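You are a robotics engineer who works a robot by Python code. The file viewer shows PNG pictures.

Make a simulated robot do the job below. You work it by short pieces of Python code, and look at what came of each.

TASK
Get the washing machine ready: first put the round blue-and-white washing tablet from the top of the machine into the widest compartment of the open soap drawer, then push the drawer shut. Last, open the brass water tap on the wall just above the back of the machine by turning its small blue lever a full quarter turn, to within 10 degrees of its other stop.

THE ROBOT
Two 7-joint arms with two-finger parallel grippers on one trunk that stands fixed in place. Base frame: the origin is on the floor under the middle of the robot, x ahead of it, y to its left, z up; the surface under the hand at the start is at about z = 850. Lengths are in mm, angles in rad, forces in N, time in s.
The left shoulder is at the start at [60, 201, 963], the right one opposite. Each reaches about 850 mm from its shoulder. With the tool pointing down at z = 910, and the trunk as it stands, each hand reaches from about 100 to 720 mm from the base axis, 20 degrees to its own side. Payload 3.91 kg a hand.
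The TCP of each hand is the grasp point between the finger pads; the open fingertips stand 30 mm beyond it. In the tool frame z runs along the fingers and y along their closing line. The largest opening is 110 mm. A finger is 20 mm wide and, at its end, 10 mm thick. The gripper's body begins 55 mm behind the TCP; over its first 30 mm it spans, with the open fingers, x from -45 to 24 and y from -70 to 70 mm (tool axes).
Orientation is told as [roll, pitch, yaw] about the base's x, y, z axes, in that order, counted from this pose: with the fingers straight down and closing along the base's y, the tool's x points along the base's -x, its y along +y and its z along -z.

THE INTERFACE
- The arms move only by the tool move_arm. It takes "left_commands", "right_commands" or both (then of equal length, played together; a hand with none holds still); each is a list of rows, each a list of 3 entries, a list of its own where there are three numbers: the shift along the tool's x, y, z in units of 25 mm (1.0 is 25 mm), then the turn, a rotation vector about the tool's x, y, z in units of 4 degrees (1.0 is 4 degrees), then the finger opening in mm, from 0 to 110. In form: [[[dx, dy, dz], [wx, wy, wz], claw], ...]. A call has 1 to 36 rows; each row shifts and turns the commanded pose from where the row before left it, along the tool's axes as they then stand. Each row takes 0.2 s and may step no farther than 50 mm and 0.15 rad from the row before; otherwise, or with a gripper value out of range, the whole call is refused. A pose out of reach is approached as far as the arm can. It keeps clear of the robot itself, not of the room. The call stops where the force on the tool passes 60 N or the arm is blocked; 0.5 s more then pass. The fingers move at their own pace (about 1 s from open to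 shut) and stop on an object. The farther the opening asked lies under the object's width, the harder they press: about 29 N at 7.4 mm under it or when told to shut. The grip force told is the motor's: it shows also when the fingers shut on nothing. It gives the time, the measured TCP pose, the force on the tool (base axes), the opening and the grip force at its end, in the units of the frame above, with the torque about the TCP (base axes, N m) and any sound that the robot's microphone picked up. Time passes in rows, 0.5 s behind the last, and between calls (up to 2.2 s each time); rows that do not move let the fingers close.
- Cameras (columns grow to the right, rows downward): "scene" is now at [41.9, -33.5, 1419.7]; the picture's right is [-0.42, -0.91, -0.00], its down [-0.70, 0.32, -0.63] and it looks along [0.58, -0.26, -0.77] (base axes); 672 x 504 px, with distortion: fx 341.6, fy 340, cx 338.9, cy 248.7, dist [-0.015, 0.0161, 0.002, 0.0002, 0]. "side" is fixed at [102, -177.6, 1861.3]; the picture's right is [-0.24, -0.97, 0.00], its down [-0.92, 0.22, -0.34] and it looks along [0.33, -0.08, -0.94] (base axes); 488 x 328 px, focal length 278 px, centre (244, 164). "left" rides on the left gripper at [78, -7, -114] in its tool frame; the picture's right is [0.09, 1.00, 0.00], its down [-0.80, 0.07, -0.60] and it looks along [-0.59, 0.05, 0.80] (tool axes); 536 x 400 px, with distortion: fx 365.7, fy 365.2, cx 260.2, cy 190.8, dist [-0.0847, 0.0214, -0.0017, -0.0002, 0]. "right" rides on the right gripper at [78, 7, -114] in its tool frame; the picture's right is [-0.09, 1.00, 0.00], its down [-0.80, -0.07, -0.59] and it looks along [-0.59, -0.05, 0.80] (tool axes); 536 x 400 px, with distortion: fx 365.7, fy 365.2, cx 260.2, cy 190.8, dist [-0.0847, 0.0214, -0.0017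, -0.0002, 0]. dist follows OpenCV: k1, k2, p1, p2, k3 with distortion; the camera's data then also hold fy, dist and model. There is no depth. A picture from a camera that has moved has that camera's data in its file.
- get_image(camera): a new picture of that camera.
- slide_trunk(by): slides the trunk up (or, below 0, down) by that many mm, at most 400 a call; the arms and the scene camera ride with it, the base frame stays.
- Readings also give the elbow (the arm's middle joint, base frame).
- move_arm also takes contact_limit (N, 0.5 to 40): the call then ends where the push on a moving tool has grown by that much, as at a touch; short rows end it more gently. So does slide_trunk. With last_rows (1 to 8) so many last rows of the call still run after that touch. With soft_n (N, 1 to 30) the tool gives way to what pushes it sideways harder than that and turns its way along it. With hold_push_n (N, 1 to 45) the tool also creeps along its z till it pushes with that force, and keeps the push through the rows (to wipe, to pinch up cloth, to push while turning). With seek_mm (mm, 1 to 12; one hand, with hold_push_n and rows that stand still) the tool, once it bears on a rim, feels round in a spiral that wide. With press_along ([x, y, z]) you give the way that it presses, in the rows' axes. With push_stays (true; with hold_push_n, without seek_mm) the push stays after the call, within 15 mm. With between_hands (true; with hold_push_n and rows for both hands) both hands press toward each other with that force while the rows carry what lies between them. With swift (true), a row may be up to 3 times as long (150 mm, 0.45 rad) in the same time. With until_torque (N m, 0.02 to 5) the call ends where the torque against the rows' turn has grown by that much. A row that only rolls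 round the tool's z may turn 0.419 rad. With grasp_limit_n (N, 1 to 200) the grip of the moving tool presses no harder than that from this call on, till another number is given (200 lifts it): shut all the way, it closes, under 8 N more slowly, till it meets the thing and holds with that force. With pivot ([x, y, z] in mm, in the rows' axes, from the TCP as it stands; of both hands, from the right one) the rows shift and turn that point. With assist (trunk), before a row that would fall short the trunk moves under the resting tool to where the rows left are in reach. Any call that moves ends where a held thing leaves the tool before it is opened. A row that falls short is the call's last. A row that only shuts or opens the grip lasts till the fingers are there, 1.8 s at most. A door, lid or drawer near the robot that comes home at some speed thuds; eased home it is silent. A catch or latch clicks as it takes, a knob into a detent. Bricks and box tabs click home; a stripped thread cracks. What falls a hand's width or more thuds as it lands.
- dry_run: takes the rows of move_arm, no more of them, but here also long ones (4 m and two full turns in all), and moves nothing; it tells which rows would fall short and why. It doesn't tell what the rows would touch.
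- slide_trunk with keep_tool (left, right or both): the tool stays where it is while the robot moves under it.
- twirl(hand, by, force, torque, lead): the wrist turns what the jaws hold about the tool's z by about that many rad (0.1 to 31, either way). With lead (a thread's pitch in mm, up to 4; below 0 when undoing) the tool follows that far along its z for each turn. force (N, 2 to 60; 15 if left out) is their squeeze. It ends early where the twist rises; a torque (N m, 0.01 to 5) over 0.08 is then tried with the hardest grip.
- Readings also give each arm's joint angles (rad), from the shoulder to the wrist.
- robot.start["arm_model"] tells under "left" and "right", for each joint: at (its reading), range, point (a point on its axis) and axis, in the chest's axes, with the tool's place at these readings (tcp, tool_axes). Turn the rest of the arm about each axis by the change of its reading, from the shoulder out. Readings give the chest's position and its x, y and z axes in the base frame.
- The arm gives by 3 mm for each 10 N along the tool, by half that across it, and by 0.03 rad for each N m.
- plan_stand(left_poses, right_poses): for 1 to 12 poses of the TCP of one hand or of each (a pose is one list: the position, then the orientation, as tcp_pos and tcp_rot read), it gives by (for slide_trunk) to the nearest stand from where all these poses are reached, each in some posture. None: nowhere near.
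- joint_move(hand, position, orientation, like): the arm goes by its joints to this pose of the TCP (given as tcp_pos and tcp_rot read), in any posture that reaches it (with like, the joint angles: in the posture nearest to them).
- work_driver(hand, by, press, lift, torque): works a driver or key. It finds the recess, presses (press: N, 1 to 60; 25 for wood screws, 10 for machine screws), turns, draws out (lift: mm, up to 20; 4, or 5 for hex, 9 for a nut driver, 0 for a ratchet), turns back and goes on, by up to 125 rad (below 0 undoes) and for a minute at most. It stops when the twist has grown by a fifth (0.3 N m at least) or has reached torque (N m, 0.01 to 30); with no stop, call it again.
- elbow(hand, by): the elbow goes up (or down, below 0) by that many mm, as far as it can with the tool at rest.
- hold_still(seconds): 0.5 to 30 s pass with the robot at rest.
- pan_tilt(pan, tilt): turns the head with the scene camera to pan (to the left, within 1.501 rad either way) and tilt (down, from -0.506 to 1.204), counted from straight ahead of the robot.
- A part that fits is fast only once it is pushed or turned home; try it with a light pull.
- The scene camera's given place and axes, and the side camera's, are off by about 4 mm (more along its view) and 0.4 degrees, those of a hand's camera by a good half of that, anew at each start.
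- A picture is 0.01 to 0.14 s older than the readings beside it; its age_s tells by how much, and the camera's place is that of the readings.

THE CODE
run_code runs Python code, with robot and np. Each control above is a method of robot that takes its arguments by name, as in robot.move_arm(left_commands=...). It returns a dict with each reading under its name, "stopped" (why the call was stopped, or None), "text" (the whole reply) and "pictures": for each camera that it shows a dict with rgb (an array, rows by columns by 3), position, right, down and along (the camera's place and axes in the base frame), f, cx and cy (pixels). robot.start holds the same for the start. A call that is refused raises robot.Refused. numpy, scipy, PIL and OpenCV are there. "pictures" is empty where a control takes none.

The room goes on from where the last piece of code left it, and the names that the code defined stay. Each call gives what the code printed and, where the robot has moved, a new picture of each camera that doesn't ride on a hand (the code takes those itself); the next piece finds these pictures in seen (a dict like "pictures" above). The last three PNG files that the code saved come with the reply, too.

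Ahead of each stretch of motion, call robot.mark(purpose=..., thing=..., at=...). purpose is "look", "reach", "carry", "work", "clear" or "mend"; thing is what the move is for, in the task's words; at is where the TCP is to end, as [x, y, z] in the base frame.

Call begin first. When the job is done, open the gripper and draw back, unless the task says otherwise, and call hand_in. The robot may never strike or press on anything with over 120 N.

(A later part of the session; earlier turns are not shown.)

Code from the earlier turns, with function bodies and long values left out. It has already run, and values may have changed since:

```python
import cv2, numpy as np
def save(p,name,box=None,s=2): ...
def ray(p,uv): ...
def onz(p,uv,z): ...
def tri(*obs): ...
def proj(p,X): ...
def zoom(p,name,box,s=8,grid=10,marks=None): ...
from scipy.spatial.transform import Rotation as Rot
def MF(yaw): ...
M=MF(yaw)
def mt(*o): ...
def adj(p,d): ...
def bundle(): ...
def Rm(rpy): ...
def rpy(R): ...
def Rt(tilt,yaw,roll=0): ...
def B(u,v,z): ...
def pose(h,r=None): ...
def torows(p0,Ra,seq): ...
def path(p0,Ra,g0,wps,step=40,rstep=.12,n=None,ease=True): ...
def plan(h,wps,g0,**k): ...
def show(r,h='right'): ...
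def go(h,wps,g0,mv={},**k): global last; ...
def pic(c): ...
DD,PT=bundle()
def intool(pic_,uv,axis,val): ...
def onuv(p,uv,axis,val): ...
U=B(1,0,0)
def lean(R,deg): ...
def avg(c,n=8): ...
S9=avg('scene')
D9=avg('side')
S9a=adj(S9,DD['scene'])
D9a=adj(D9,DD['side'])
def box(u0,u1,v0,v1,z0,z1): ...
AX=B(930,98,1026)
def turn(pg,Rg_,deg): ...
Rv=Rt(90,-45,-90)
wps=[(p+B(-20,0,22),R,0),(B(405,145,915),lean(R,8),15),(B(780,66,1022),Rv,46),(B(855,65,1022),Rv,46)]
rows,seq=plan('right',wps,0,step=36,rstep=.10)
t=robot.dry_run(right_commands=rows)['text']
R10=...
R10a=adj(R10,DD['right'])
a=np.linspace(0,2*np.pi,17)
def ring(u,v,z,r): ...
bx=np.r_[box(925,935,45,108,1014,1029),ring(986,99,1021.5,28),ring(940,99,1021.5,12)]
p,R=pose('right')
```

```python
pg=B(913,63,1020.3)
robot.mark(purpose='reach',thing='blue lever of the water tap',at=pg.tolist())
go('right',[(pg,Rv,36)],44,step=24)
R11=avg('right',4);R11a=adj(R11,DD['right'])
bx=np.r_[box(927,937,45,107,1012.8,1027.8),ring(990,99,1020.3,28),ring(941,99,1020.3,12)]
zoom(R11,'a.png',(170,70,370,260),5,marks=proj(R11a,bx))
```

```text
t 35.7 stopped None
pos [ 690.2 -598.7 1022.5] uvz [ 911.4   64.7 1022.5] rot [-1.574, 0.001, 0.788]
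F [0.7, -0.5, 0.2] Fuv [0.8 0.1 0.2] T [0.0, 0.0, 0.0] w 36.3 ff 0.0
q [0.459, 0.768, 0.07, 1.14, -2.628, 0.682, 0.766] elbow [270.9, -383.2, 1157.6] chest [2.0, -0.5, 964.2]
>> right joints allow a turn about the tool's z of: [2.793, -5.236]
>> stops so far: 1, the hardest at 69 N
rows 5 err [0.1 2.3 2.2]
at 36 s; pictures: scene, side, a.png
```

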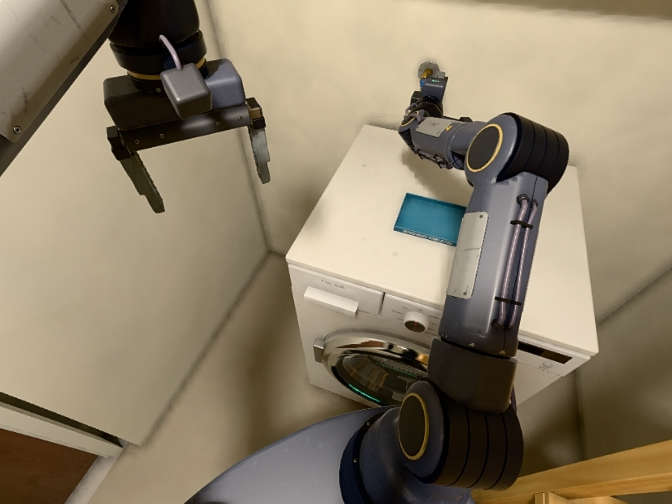

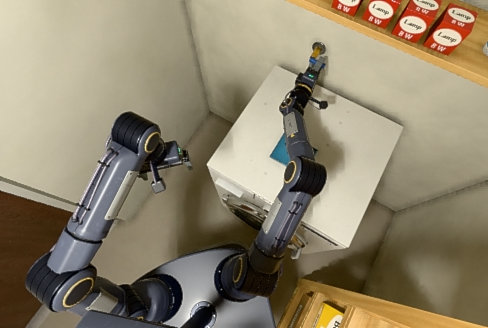

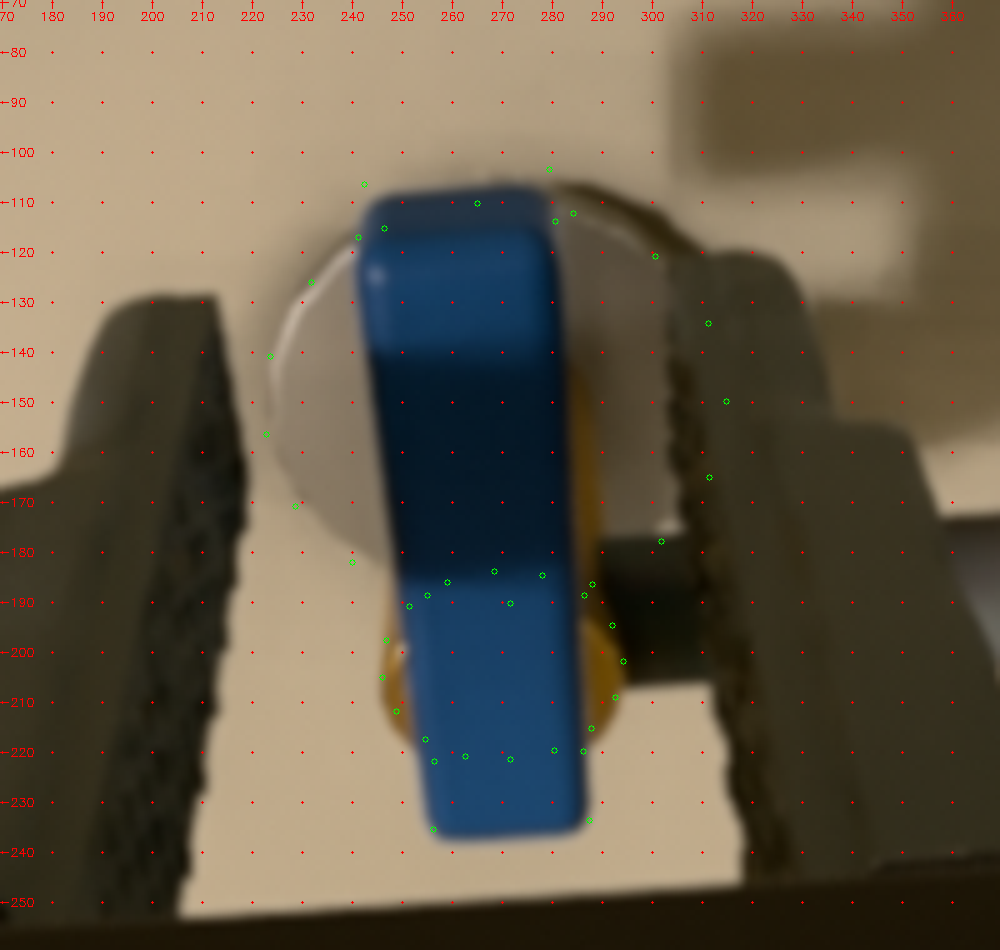

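```python
print(mt((R10a,(269,67.5)),(R11a,(261,118))),mt((R10a,(276,171.3)),(R11a,(271.5,237))))
p,R=pose('right')
rows=torows(p,R,[(p+B(1.5,0,-1.3),R,26)])+[[[0,0,0],[0,0,0],0]]
last=robot.move_arm(right_commands=rows);show(last)
save(pic('right'),'a.png')
p,R=pose('right')
AX=B(930,99.5,p[2])
piv=(R.T@(AX-p));piv[2]=0;print('pivot',piv)
pg0,Rg0=p.copy(),R.copy()
robot.mark(purpose='work',thing='blue lever of the water tap',at=turn(p,R,-90)[0].tolist())
last=robot.move_arm(right_commands=[[[0,0,0],[0,0,-a/4],0] for a in (2,3,3,3,3)],pivot=piv.tolist(),contact_limit=20,until_torque=0.6);show(last)
def ang(): return np.degrees(Rot.from_matrix(Rg0.T@pose('right')[1]).as_rotvec()).round(1)
print(ang())
save(pic('right'),'b.png')
```

```text
(array([ 917.8,   41.9, 1019.7]), [np.float64(0.2), np.float64(0.2)]) (array([ 923.6,  105.4, 1020.2]), [np.float64(0.2), np.float64(0.2)])
t 36.8 stopped None
pos [ 692.3 -600.4 1019.8] uvz [ 914.1   65.  1019.8] rot [-1.571, 0.002, 0.783]
F [-1.8, 0.4, 0.7] Fuv [-1.6 -1.   0.7] T [-0.02, 0.04, -0.01] w 15.5 ff 28.9
q [0.457, 0.777, 0.068, 1.126, -2.613, 0.679, 0.754] elbow [273.3, -380.1, 1153.6] chest [2.0, -0.4, 964.1]
>> right joints allow a turn about the tool's z of: [2.793, -5.236]
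>> stops so far: 1, the hardest at 69 N
pivot [-34.55490452  -0.06588367   0.        ]
t 38.2 stopped None
pos [ 692.9 -598.9 1029.3] uvz [ 913.4   66.5 1029.3] rot [-1.57, 0.241, 0.784]
F [-1.4, 0.8, -3.6] Fuv [-1.6 -0.4 -3.6] T [-0.17, -0.1, -0.13] w 15.5 ff 29.0
q [0.405, 0.764, -0.017, 1.119, -2.578, 0.651, 0.536] elbow [275.4, -372.4, 1161.4] chest [2.1, -0.5, 964.1]
>> right joints allow a turn about the tool's z of: [3.142, -5.061]
>> stops so far: 1, the hardest at 69 N
[ -0.1  -0.1 -13.7]
at 38 s; pictures: scene, side, a.png, b.png
```

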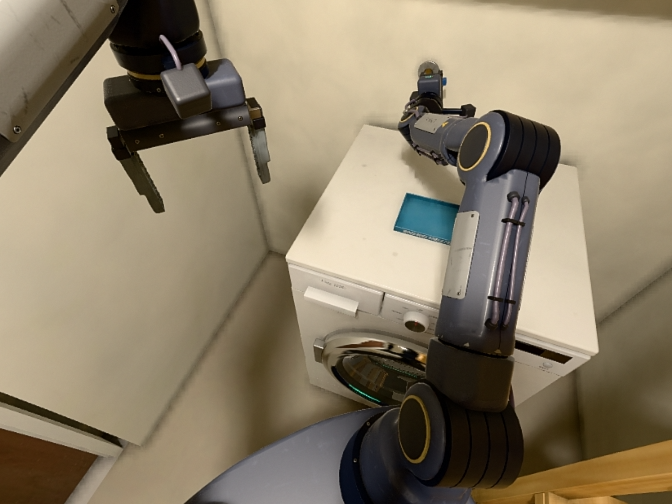

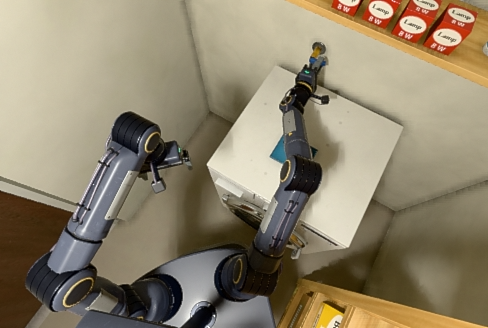

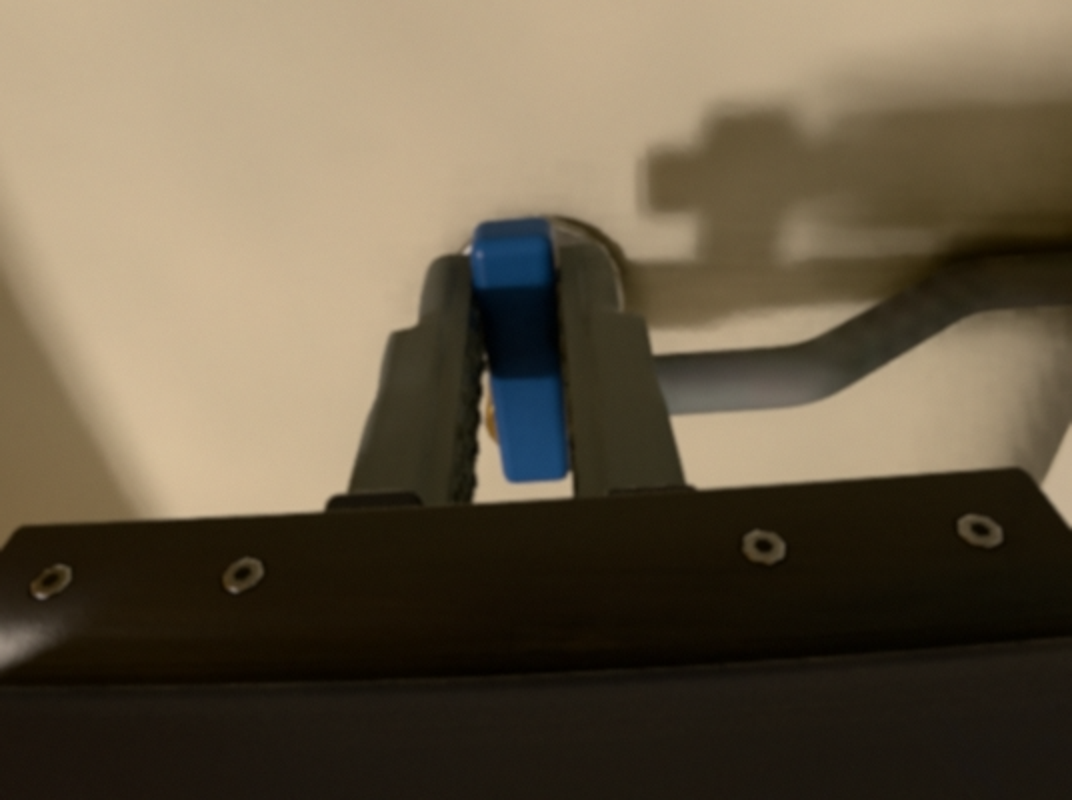

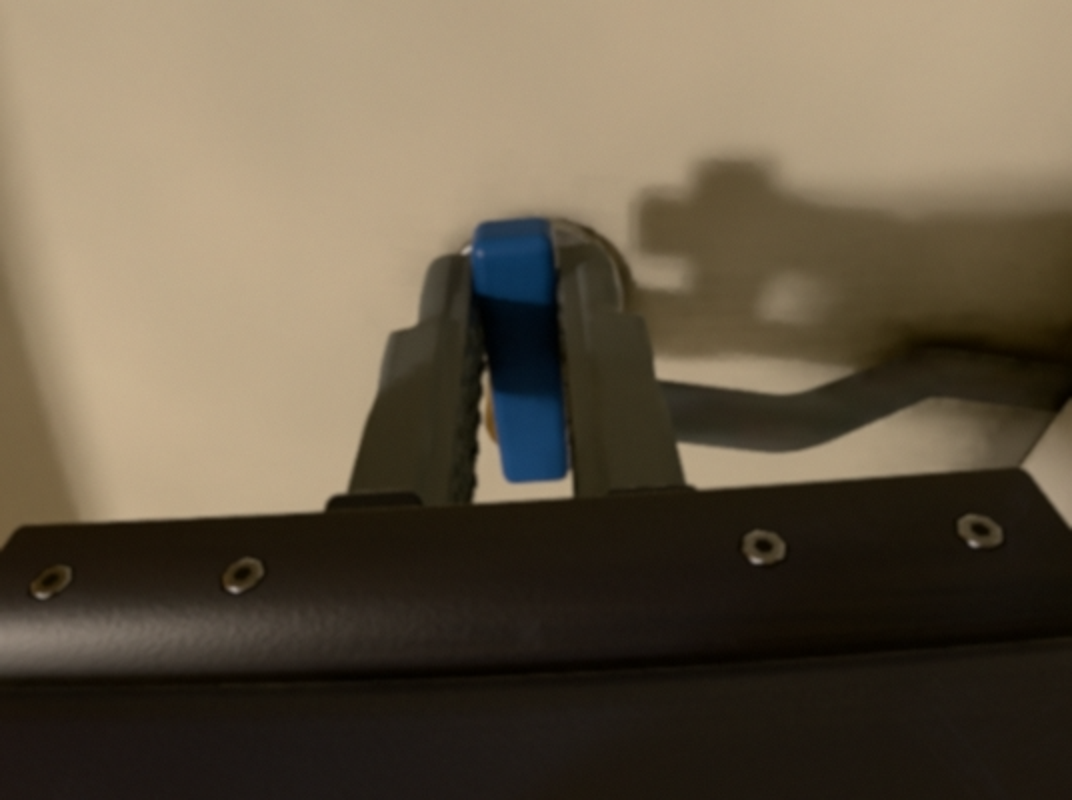

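```python
steps=[5]+[7]*8+[6,4,3,2,1.5]
print(sum(steps))
last=robot.move_arm(right_commands=[[[0,0,0],[0,0,-a/4],0] for a in steps],pivot=piv.tolist(),contact_limit=18,until_torque=0.45);show(last)
print(ang())
save(pic('right'),'a.png')
```

```text
77.5
t 41.7 stopped stopped in row 14 (right hand): the torque grew by the amount asked; the commanded pose is now the measured one
pos [ 718.3 -575.2 1056. ] uvz [ 914.6  101.2 1056. ] rot [1.291, 1.564, -2.635]
F [-0.8, 2.0, 0.9] Fuv [-2.   0.8  0.9] T [0.02, -0.11, -0.05] w 15.5 ff 29.1
q [0.105, 0.827, -0.497, 1.028, -2.323, 0.499, -0.714] elbow [306.6, -306.4, 1172.0] chest [2.0, -0.1, 964.2]
>> right joints allow a turn about the tool's z of: [4.538, -3.665]
>> stops so far: 1, the hardest at 69 N
>> stopped in row 14 (right hand): the torque grew by the amount asked; the commanded pose is now the measured one
[  0.1  -0.2 -90.3]
at 42 s; pictures: scene, side, a.png
```

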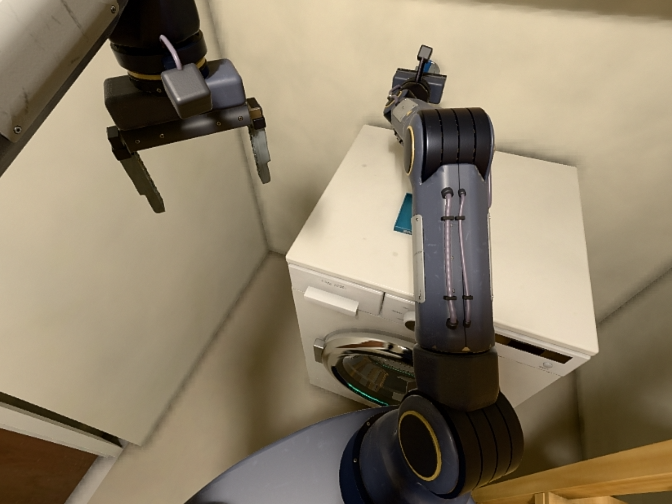

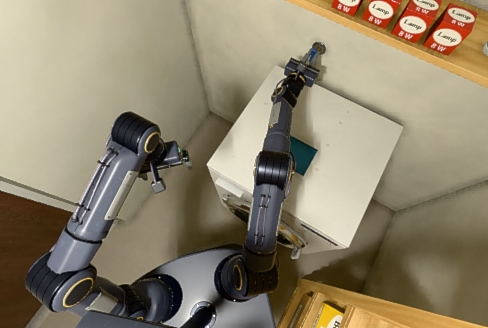

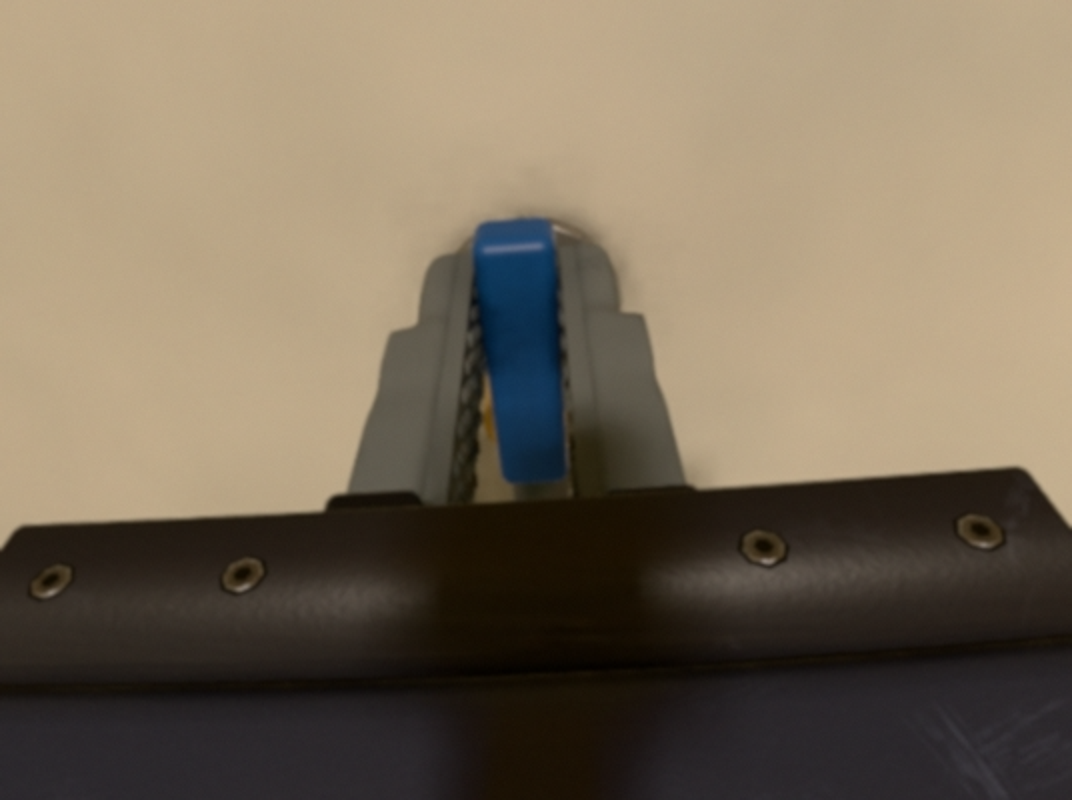

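```python
p,R=pose('right')
out=p+B(-120,0,0)
robot.mark(purpose='clear',thing='blue lever of the water tap',at=out.tolist())
rows=[[[0,0,0],[0,0,0],46]]+[[[0,0,-d/25],[0,0,0],g] for d,g in zip((14,30,36,28,12),(46,60,70,70,70))]
last=robot.move_arm(right_commands=rows);show(last)
R12=avg('right',3);save(R12,'a.png')
S12=avg('scene',4);save(S12,'b.png',(260,30,610,400),3)
zoom(avg('side',4),'c.png',(285,25,355,95),12)
```

```text
t 44.0 stopped None
pos [ 632.1 -490.3 1055.6] uvz [ 793.7  100.3 1055.6] rot [0.966, 1.563, -2.962]
F [0.4, -0.2, 0.6] Fuv [0.4 0.1 0.6] T [-0.01, -0.01, -0.02] w 70.2 ff 0.1
q [-0.106, 0.562, -0.487, 1.58, -2.443, 0.796, -0.627] elbow [239.3, -282.6, 1237.5] chest [1.9, -0.2, 964.2]
>> right joints allow a turn about the tool's z of: [4.538, -2.618]
>> stops so far: 1, the hardest at 69 N
at 44 s; pictures: scene, side, a.png, b.png, c.png
```

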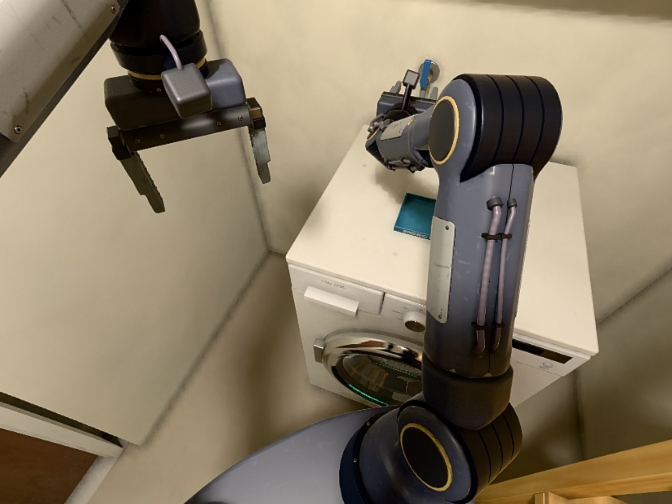

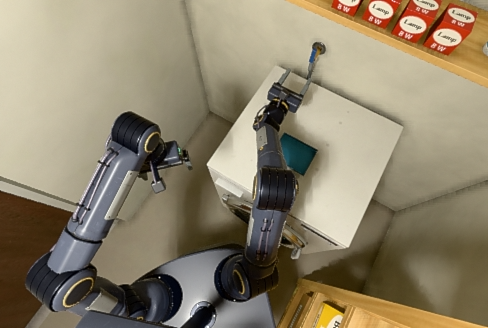

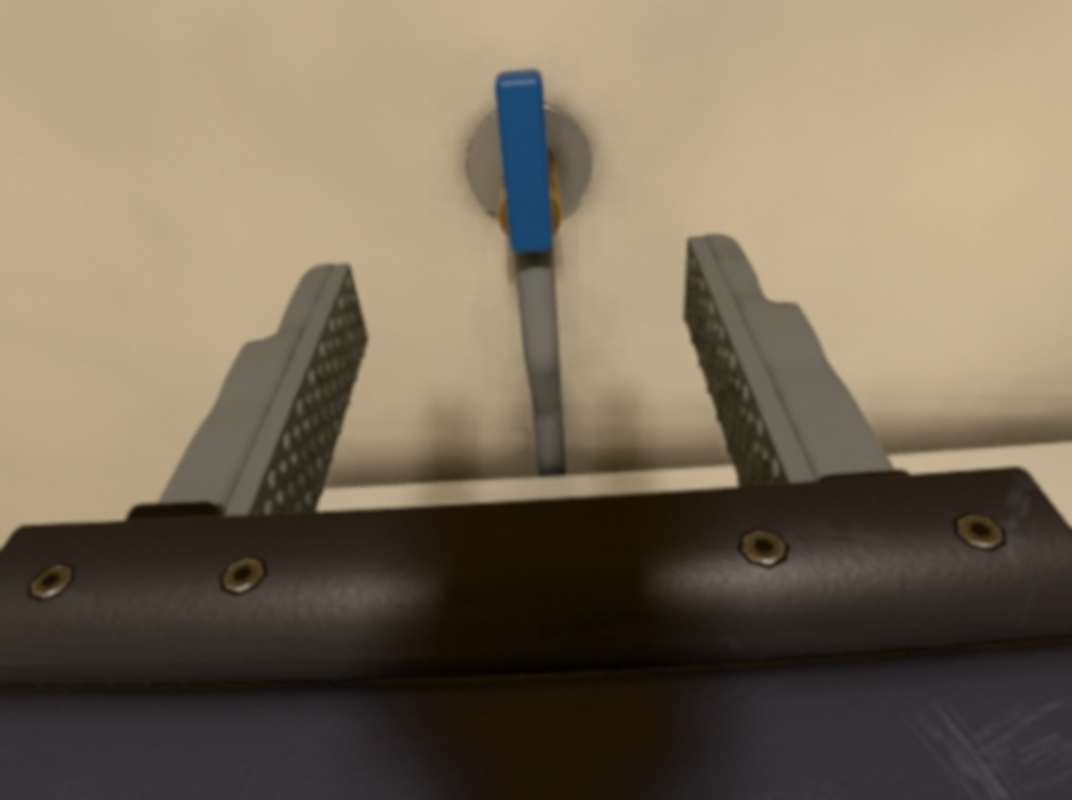

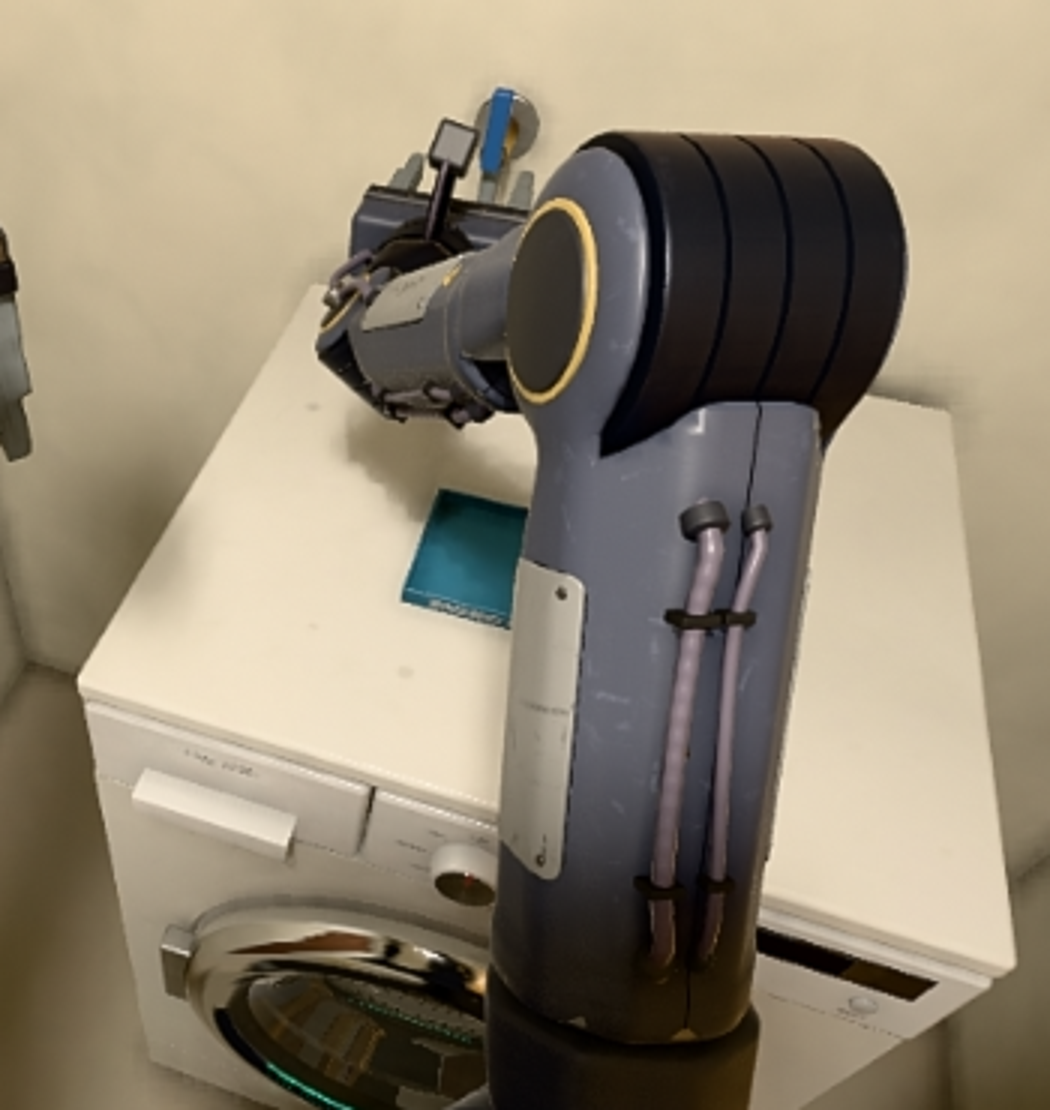

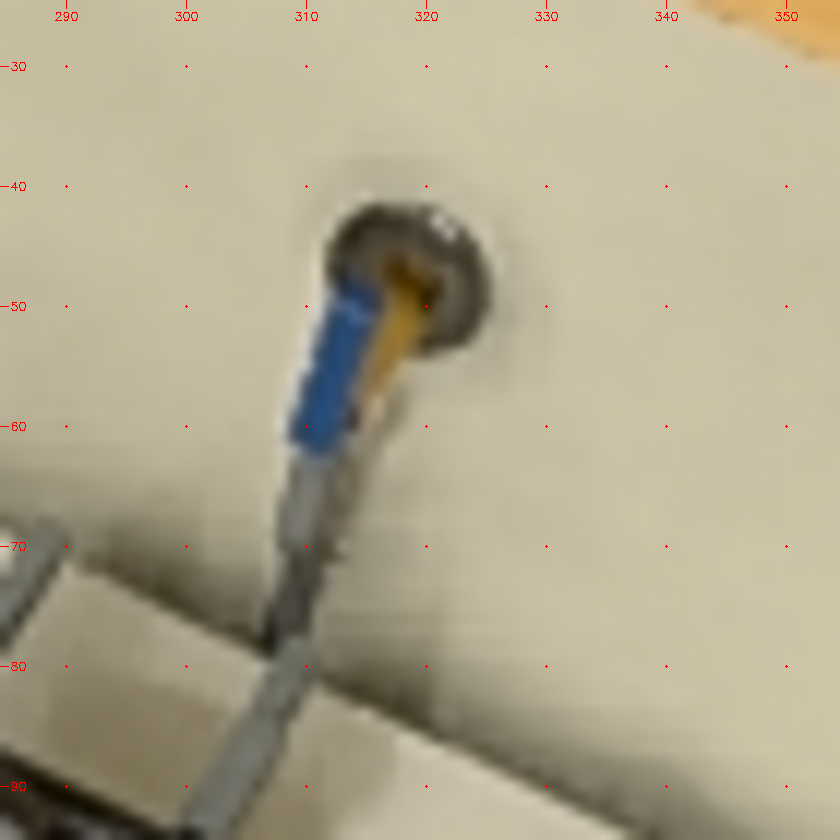

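Request:
hand_in()

```text
Handed in.
```

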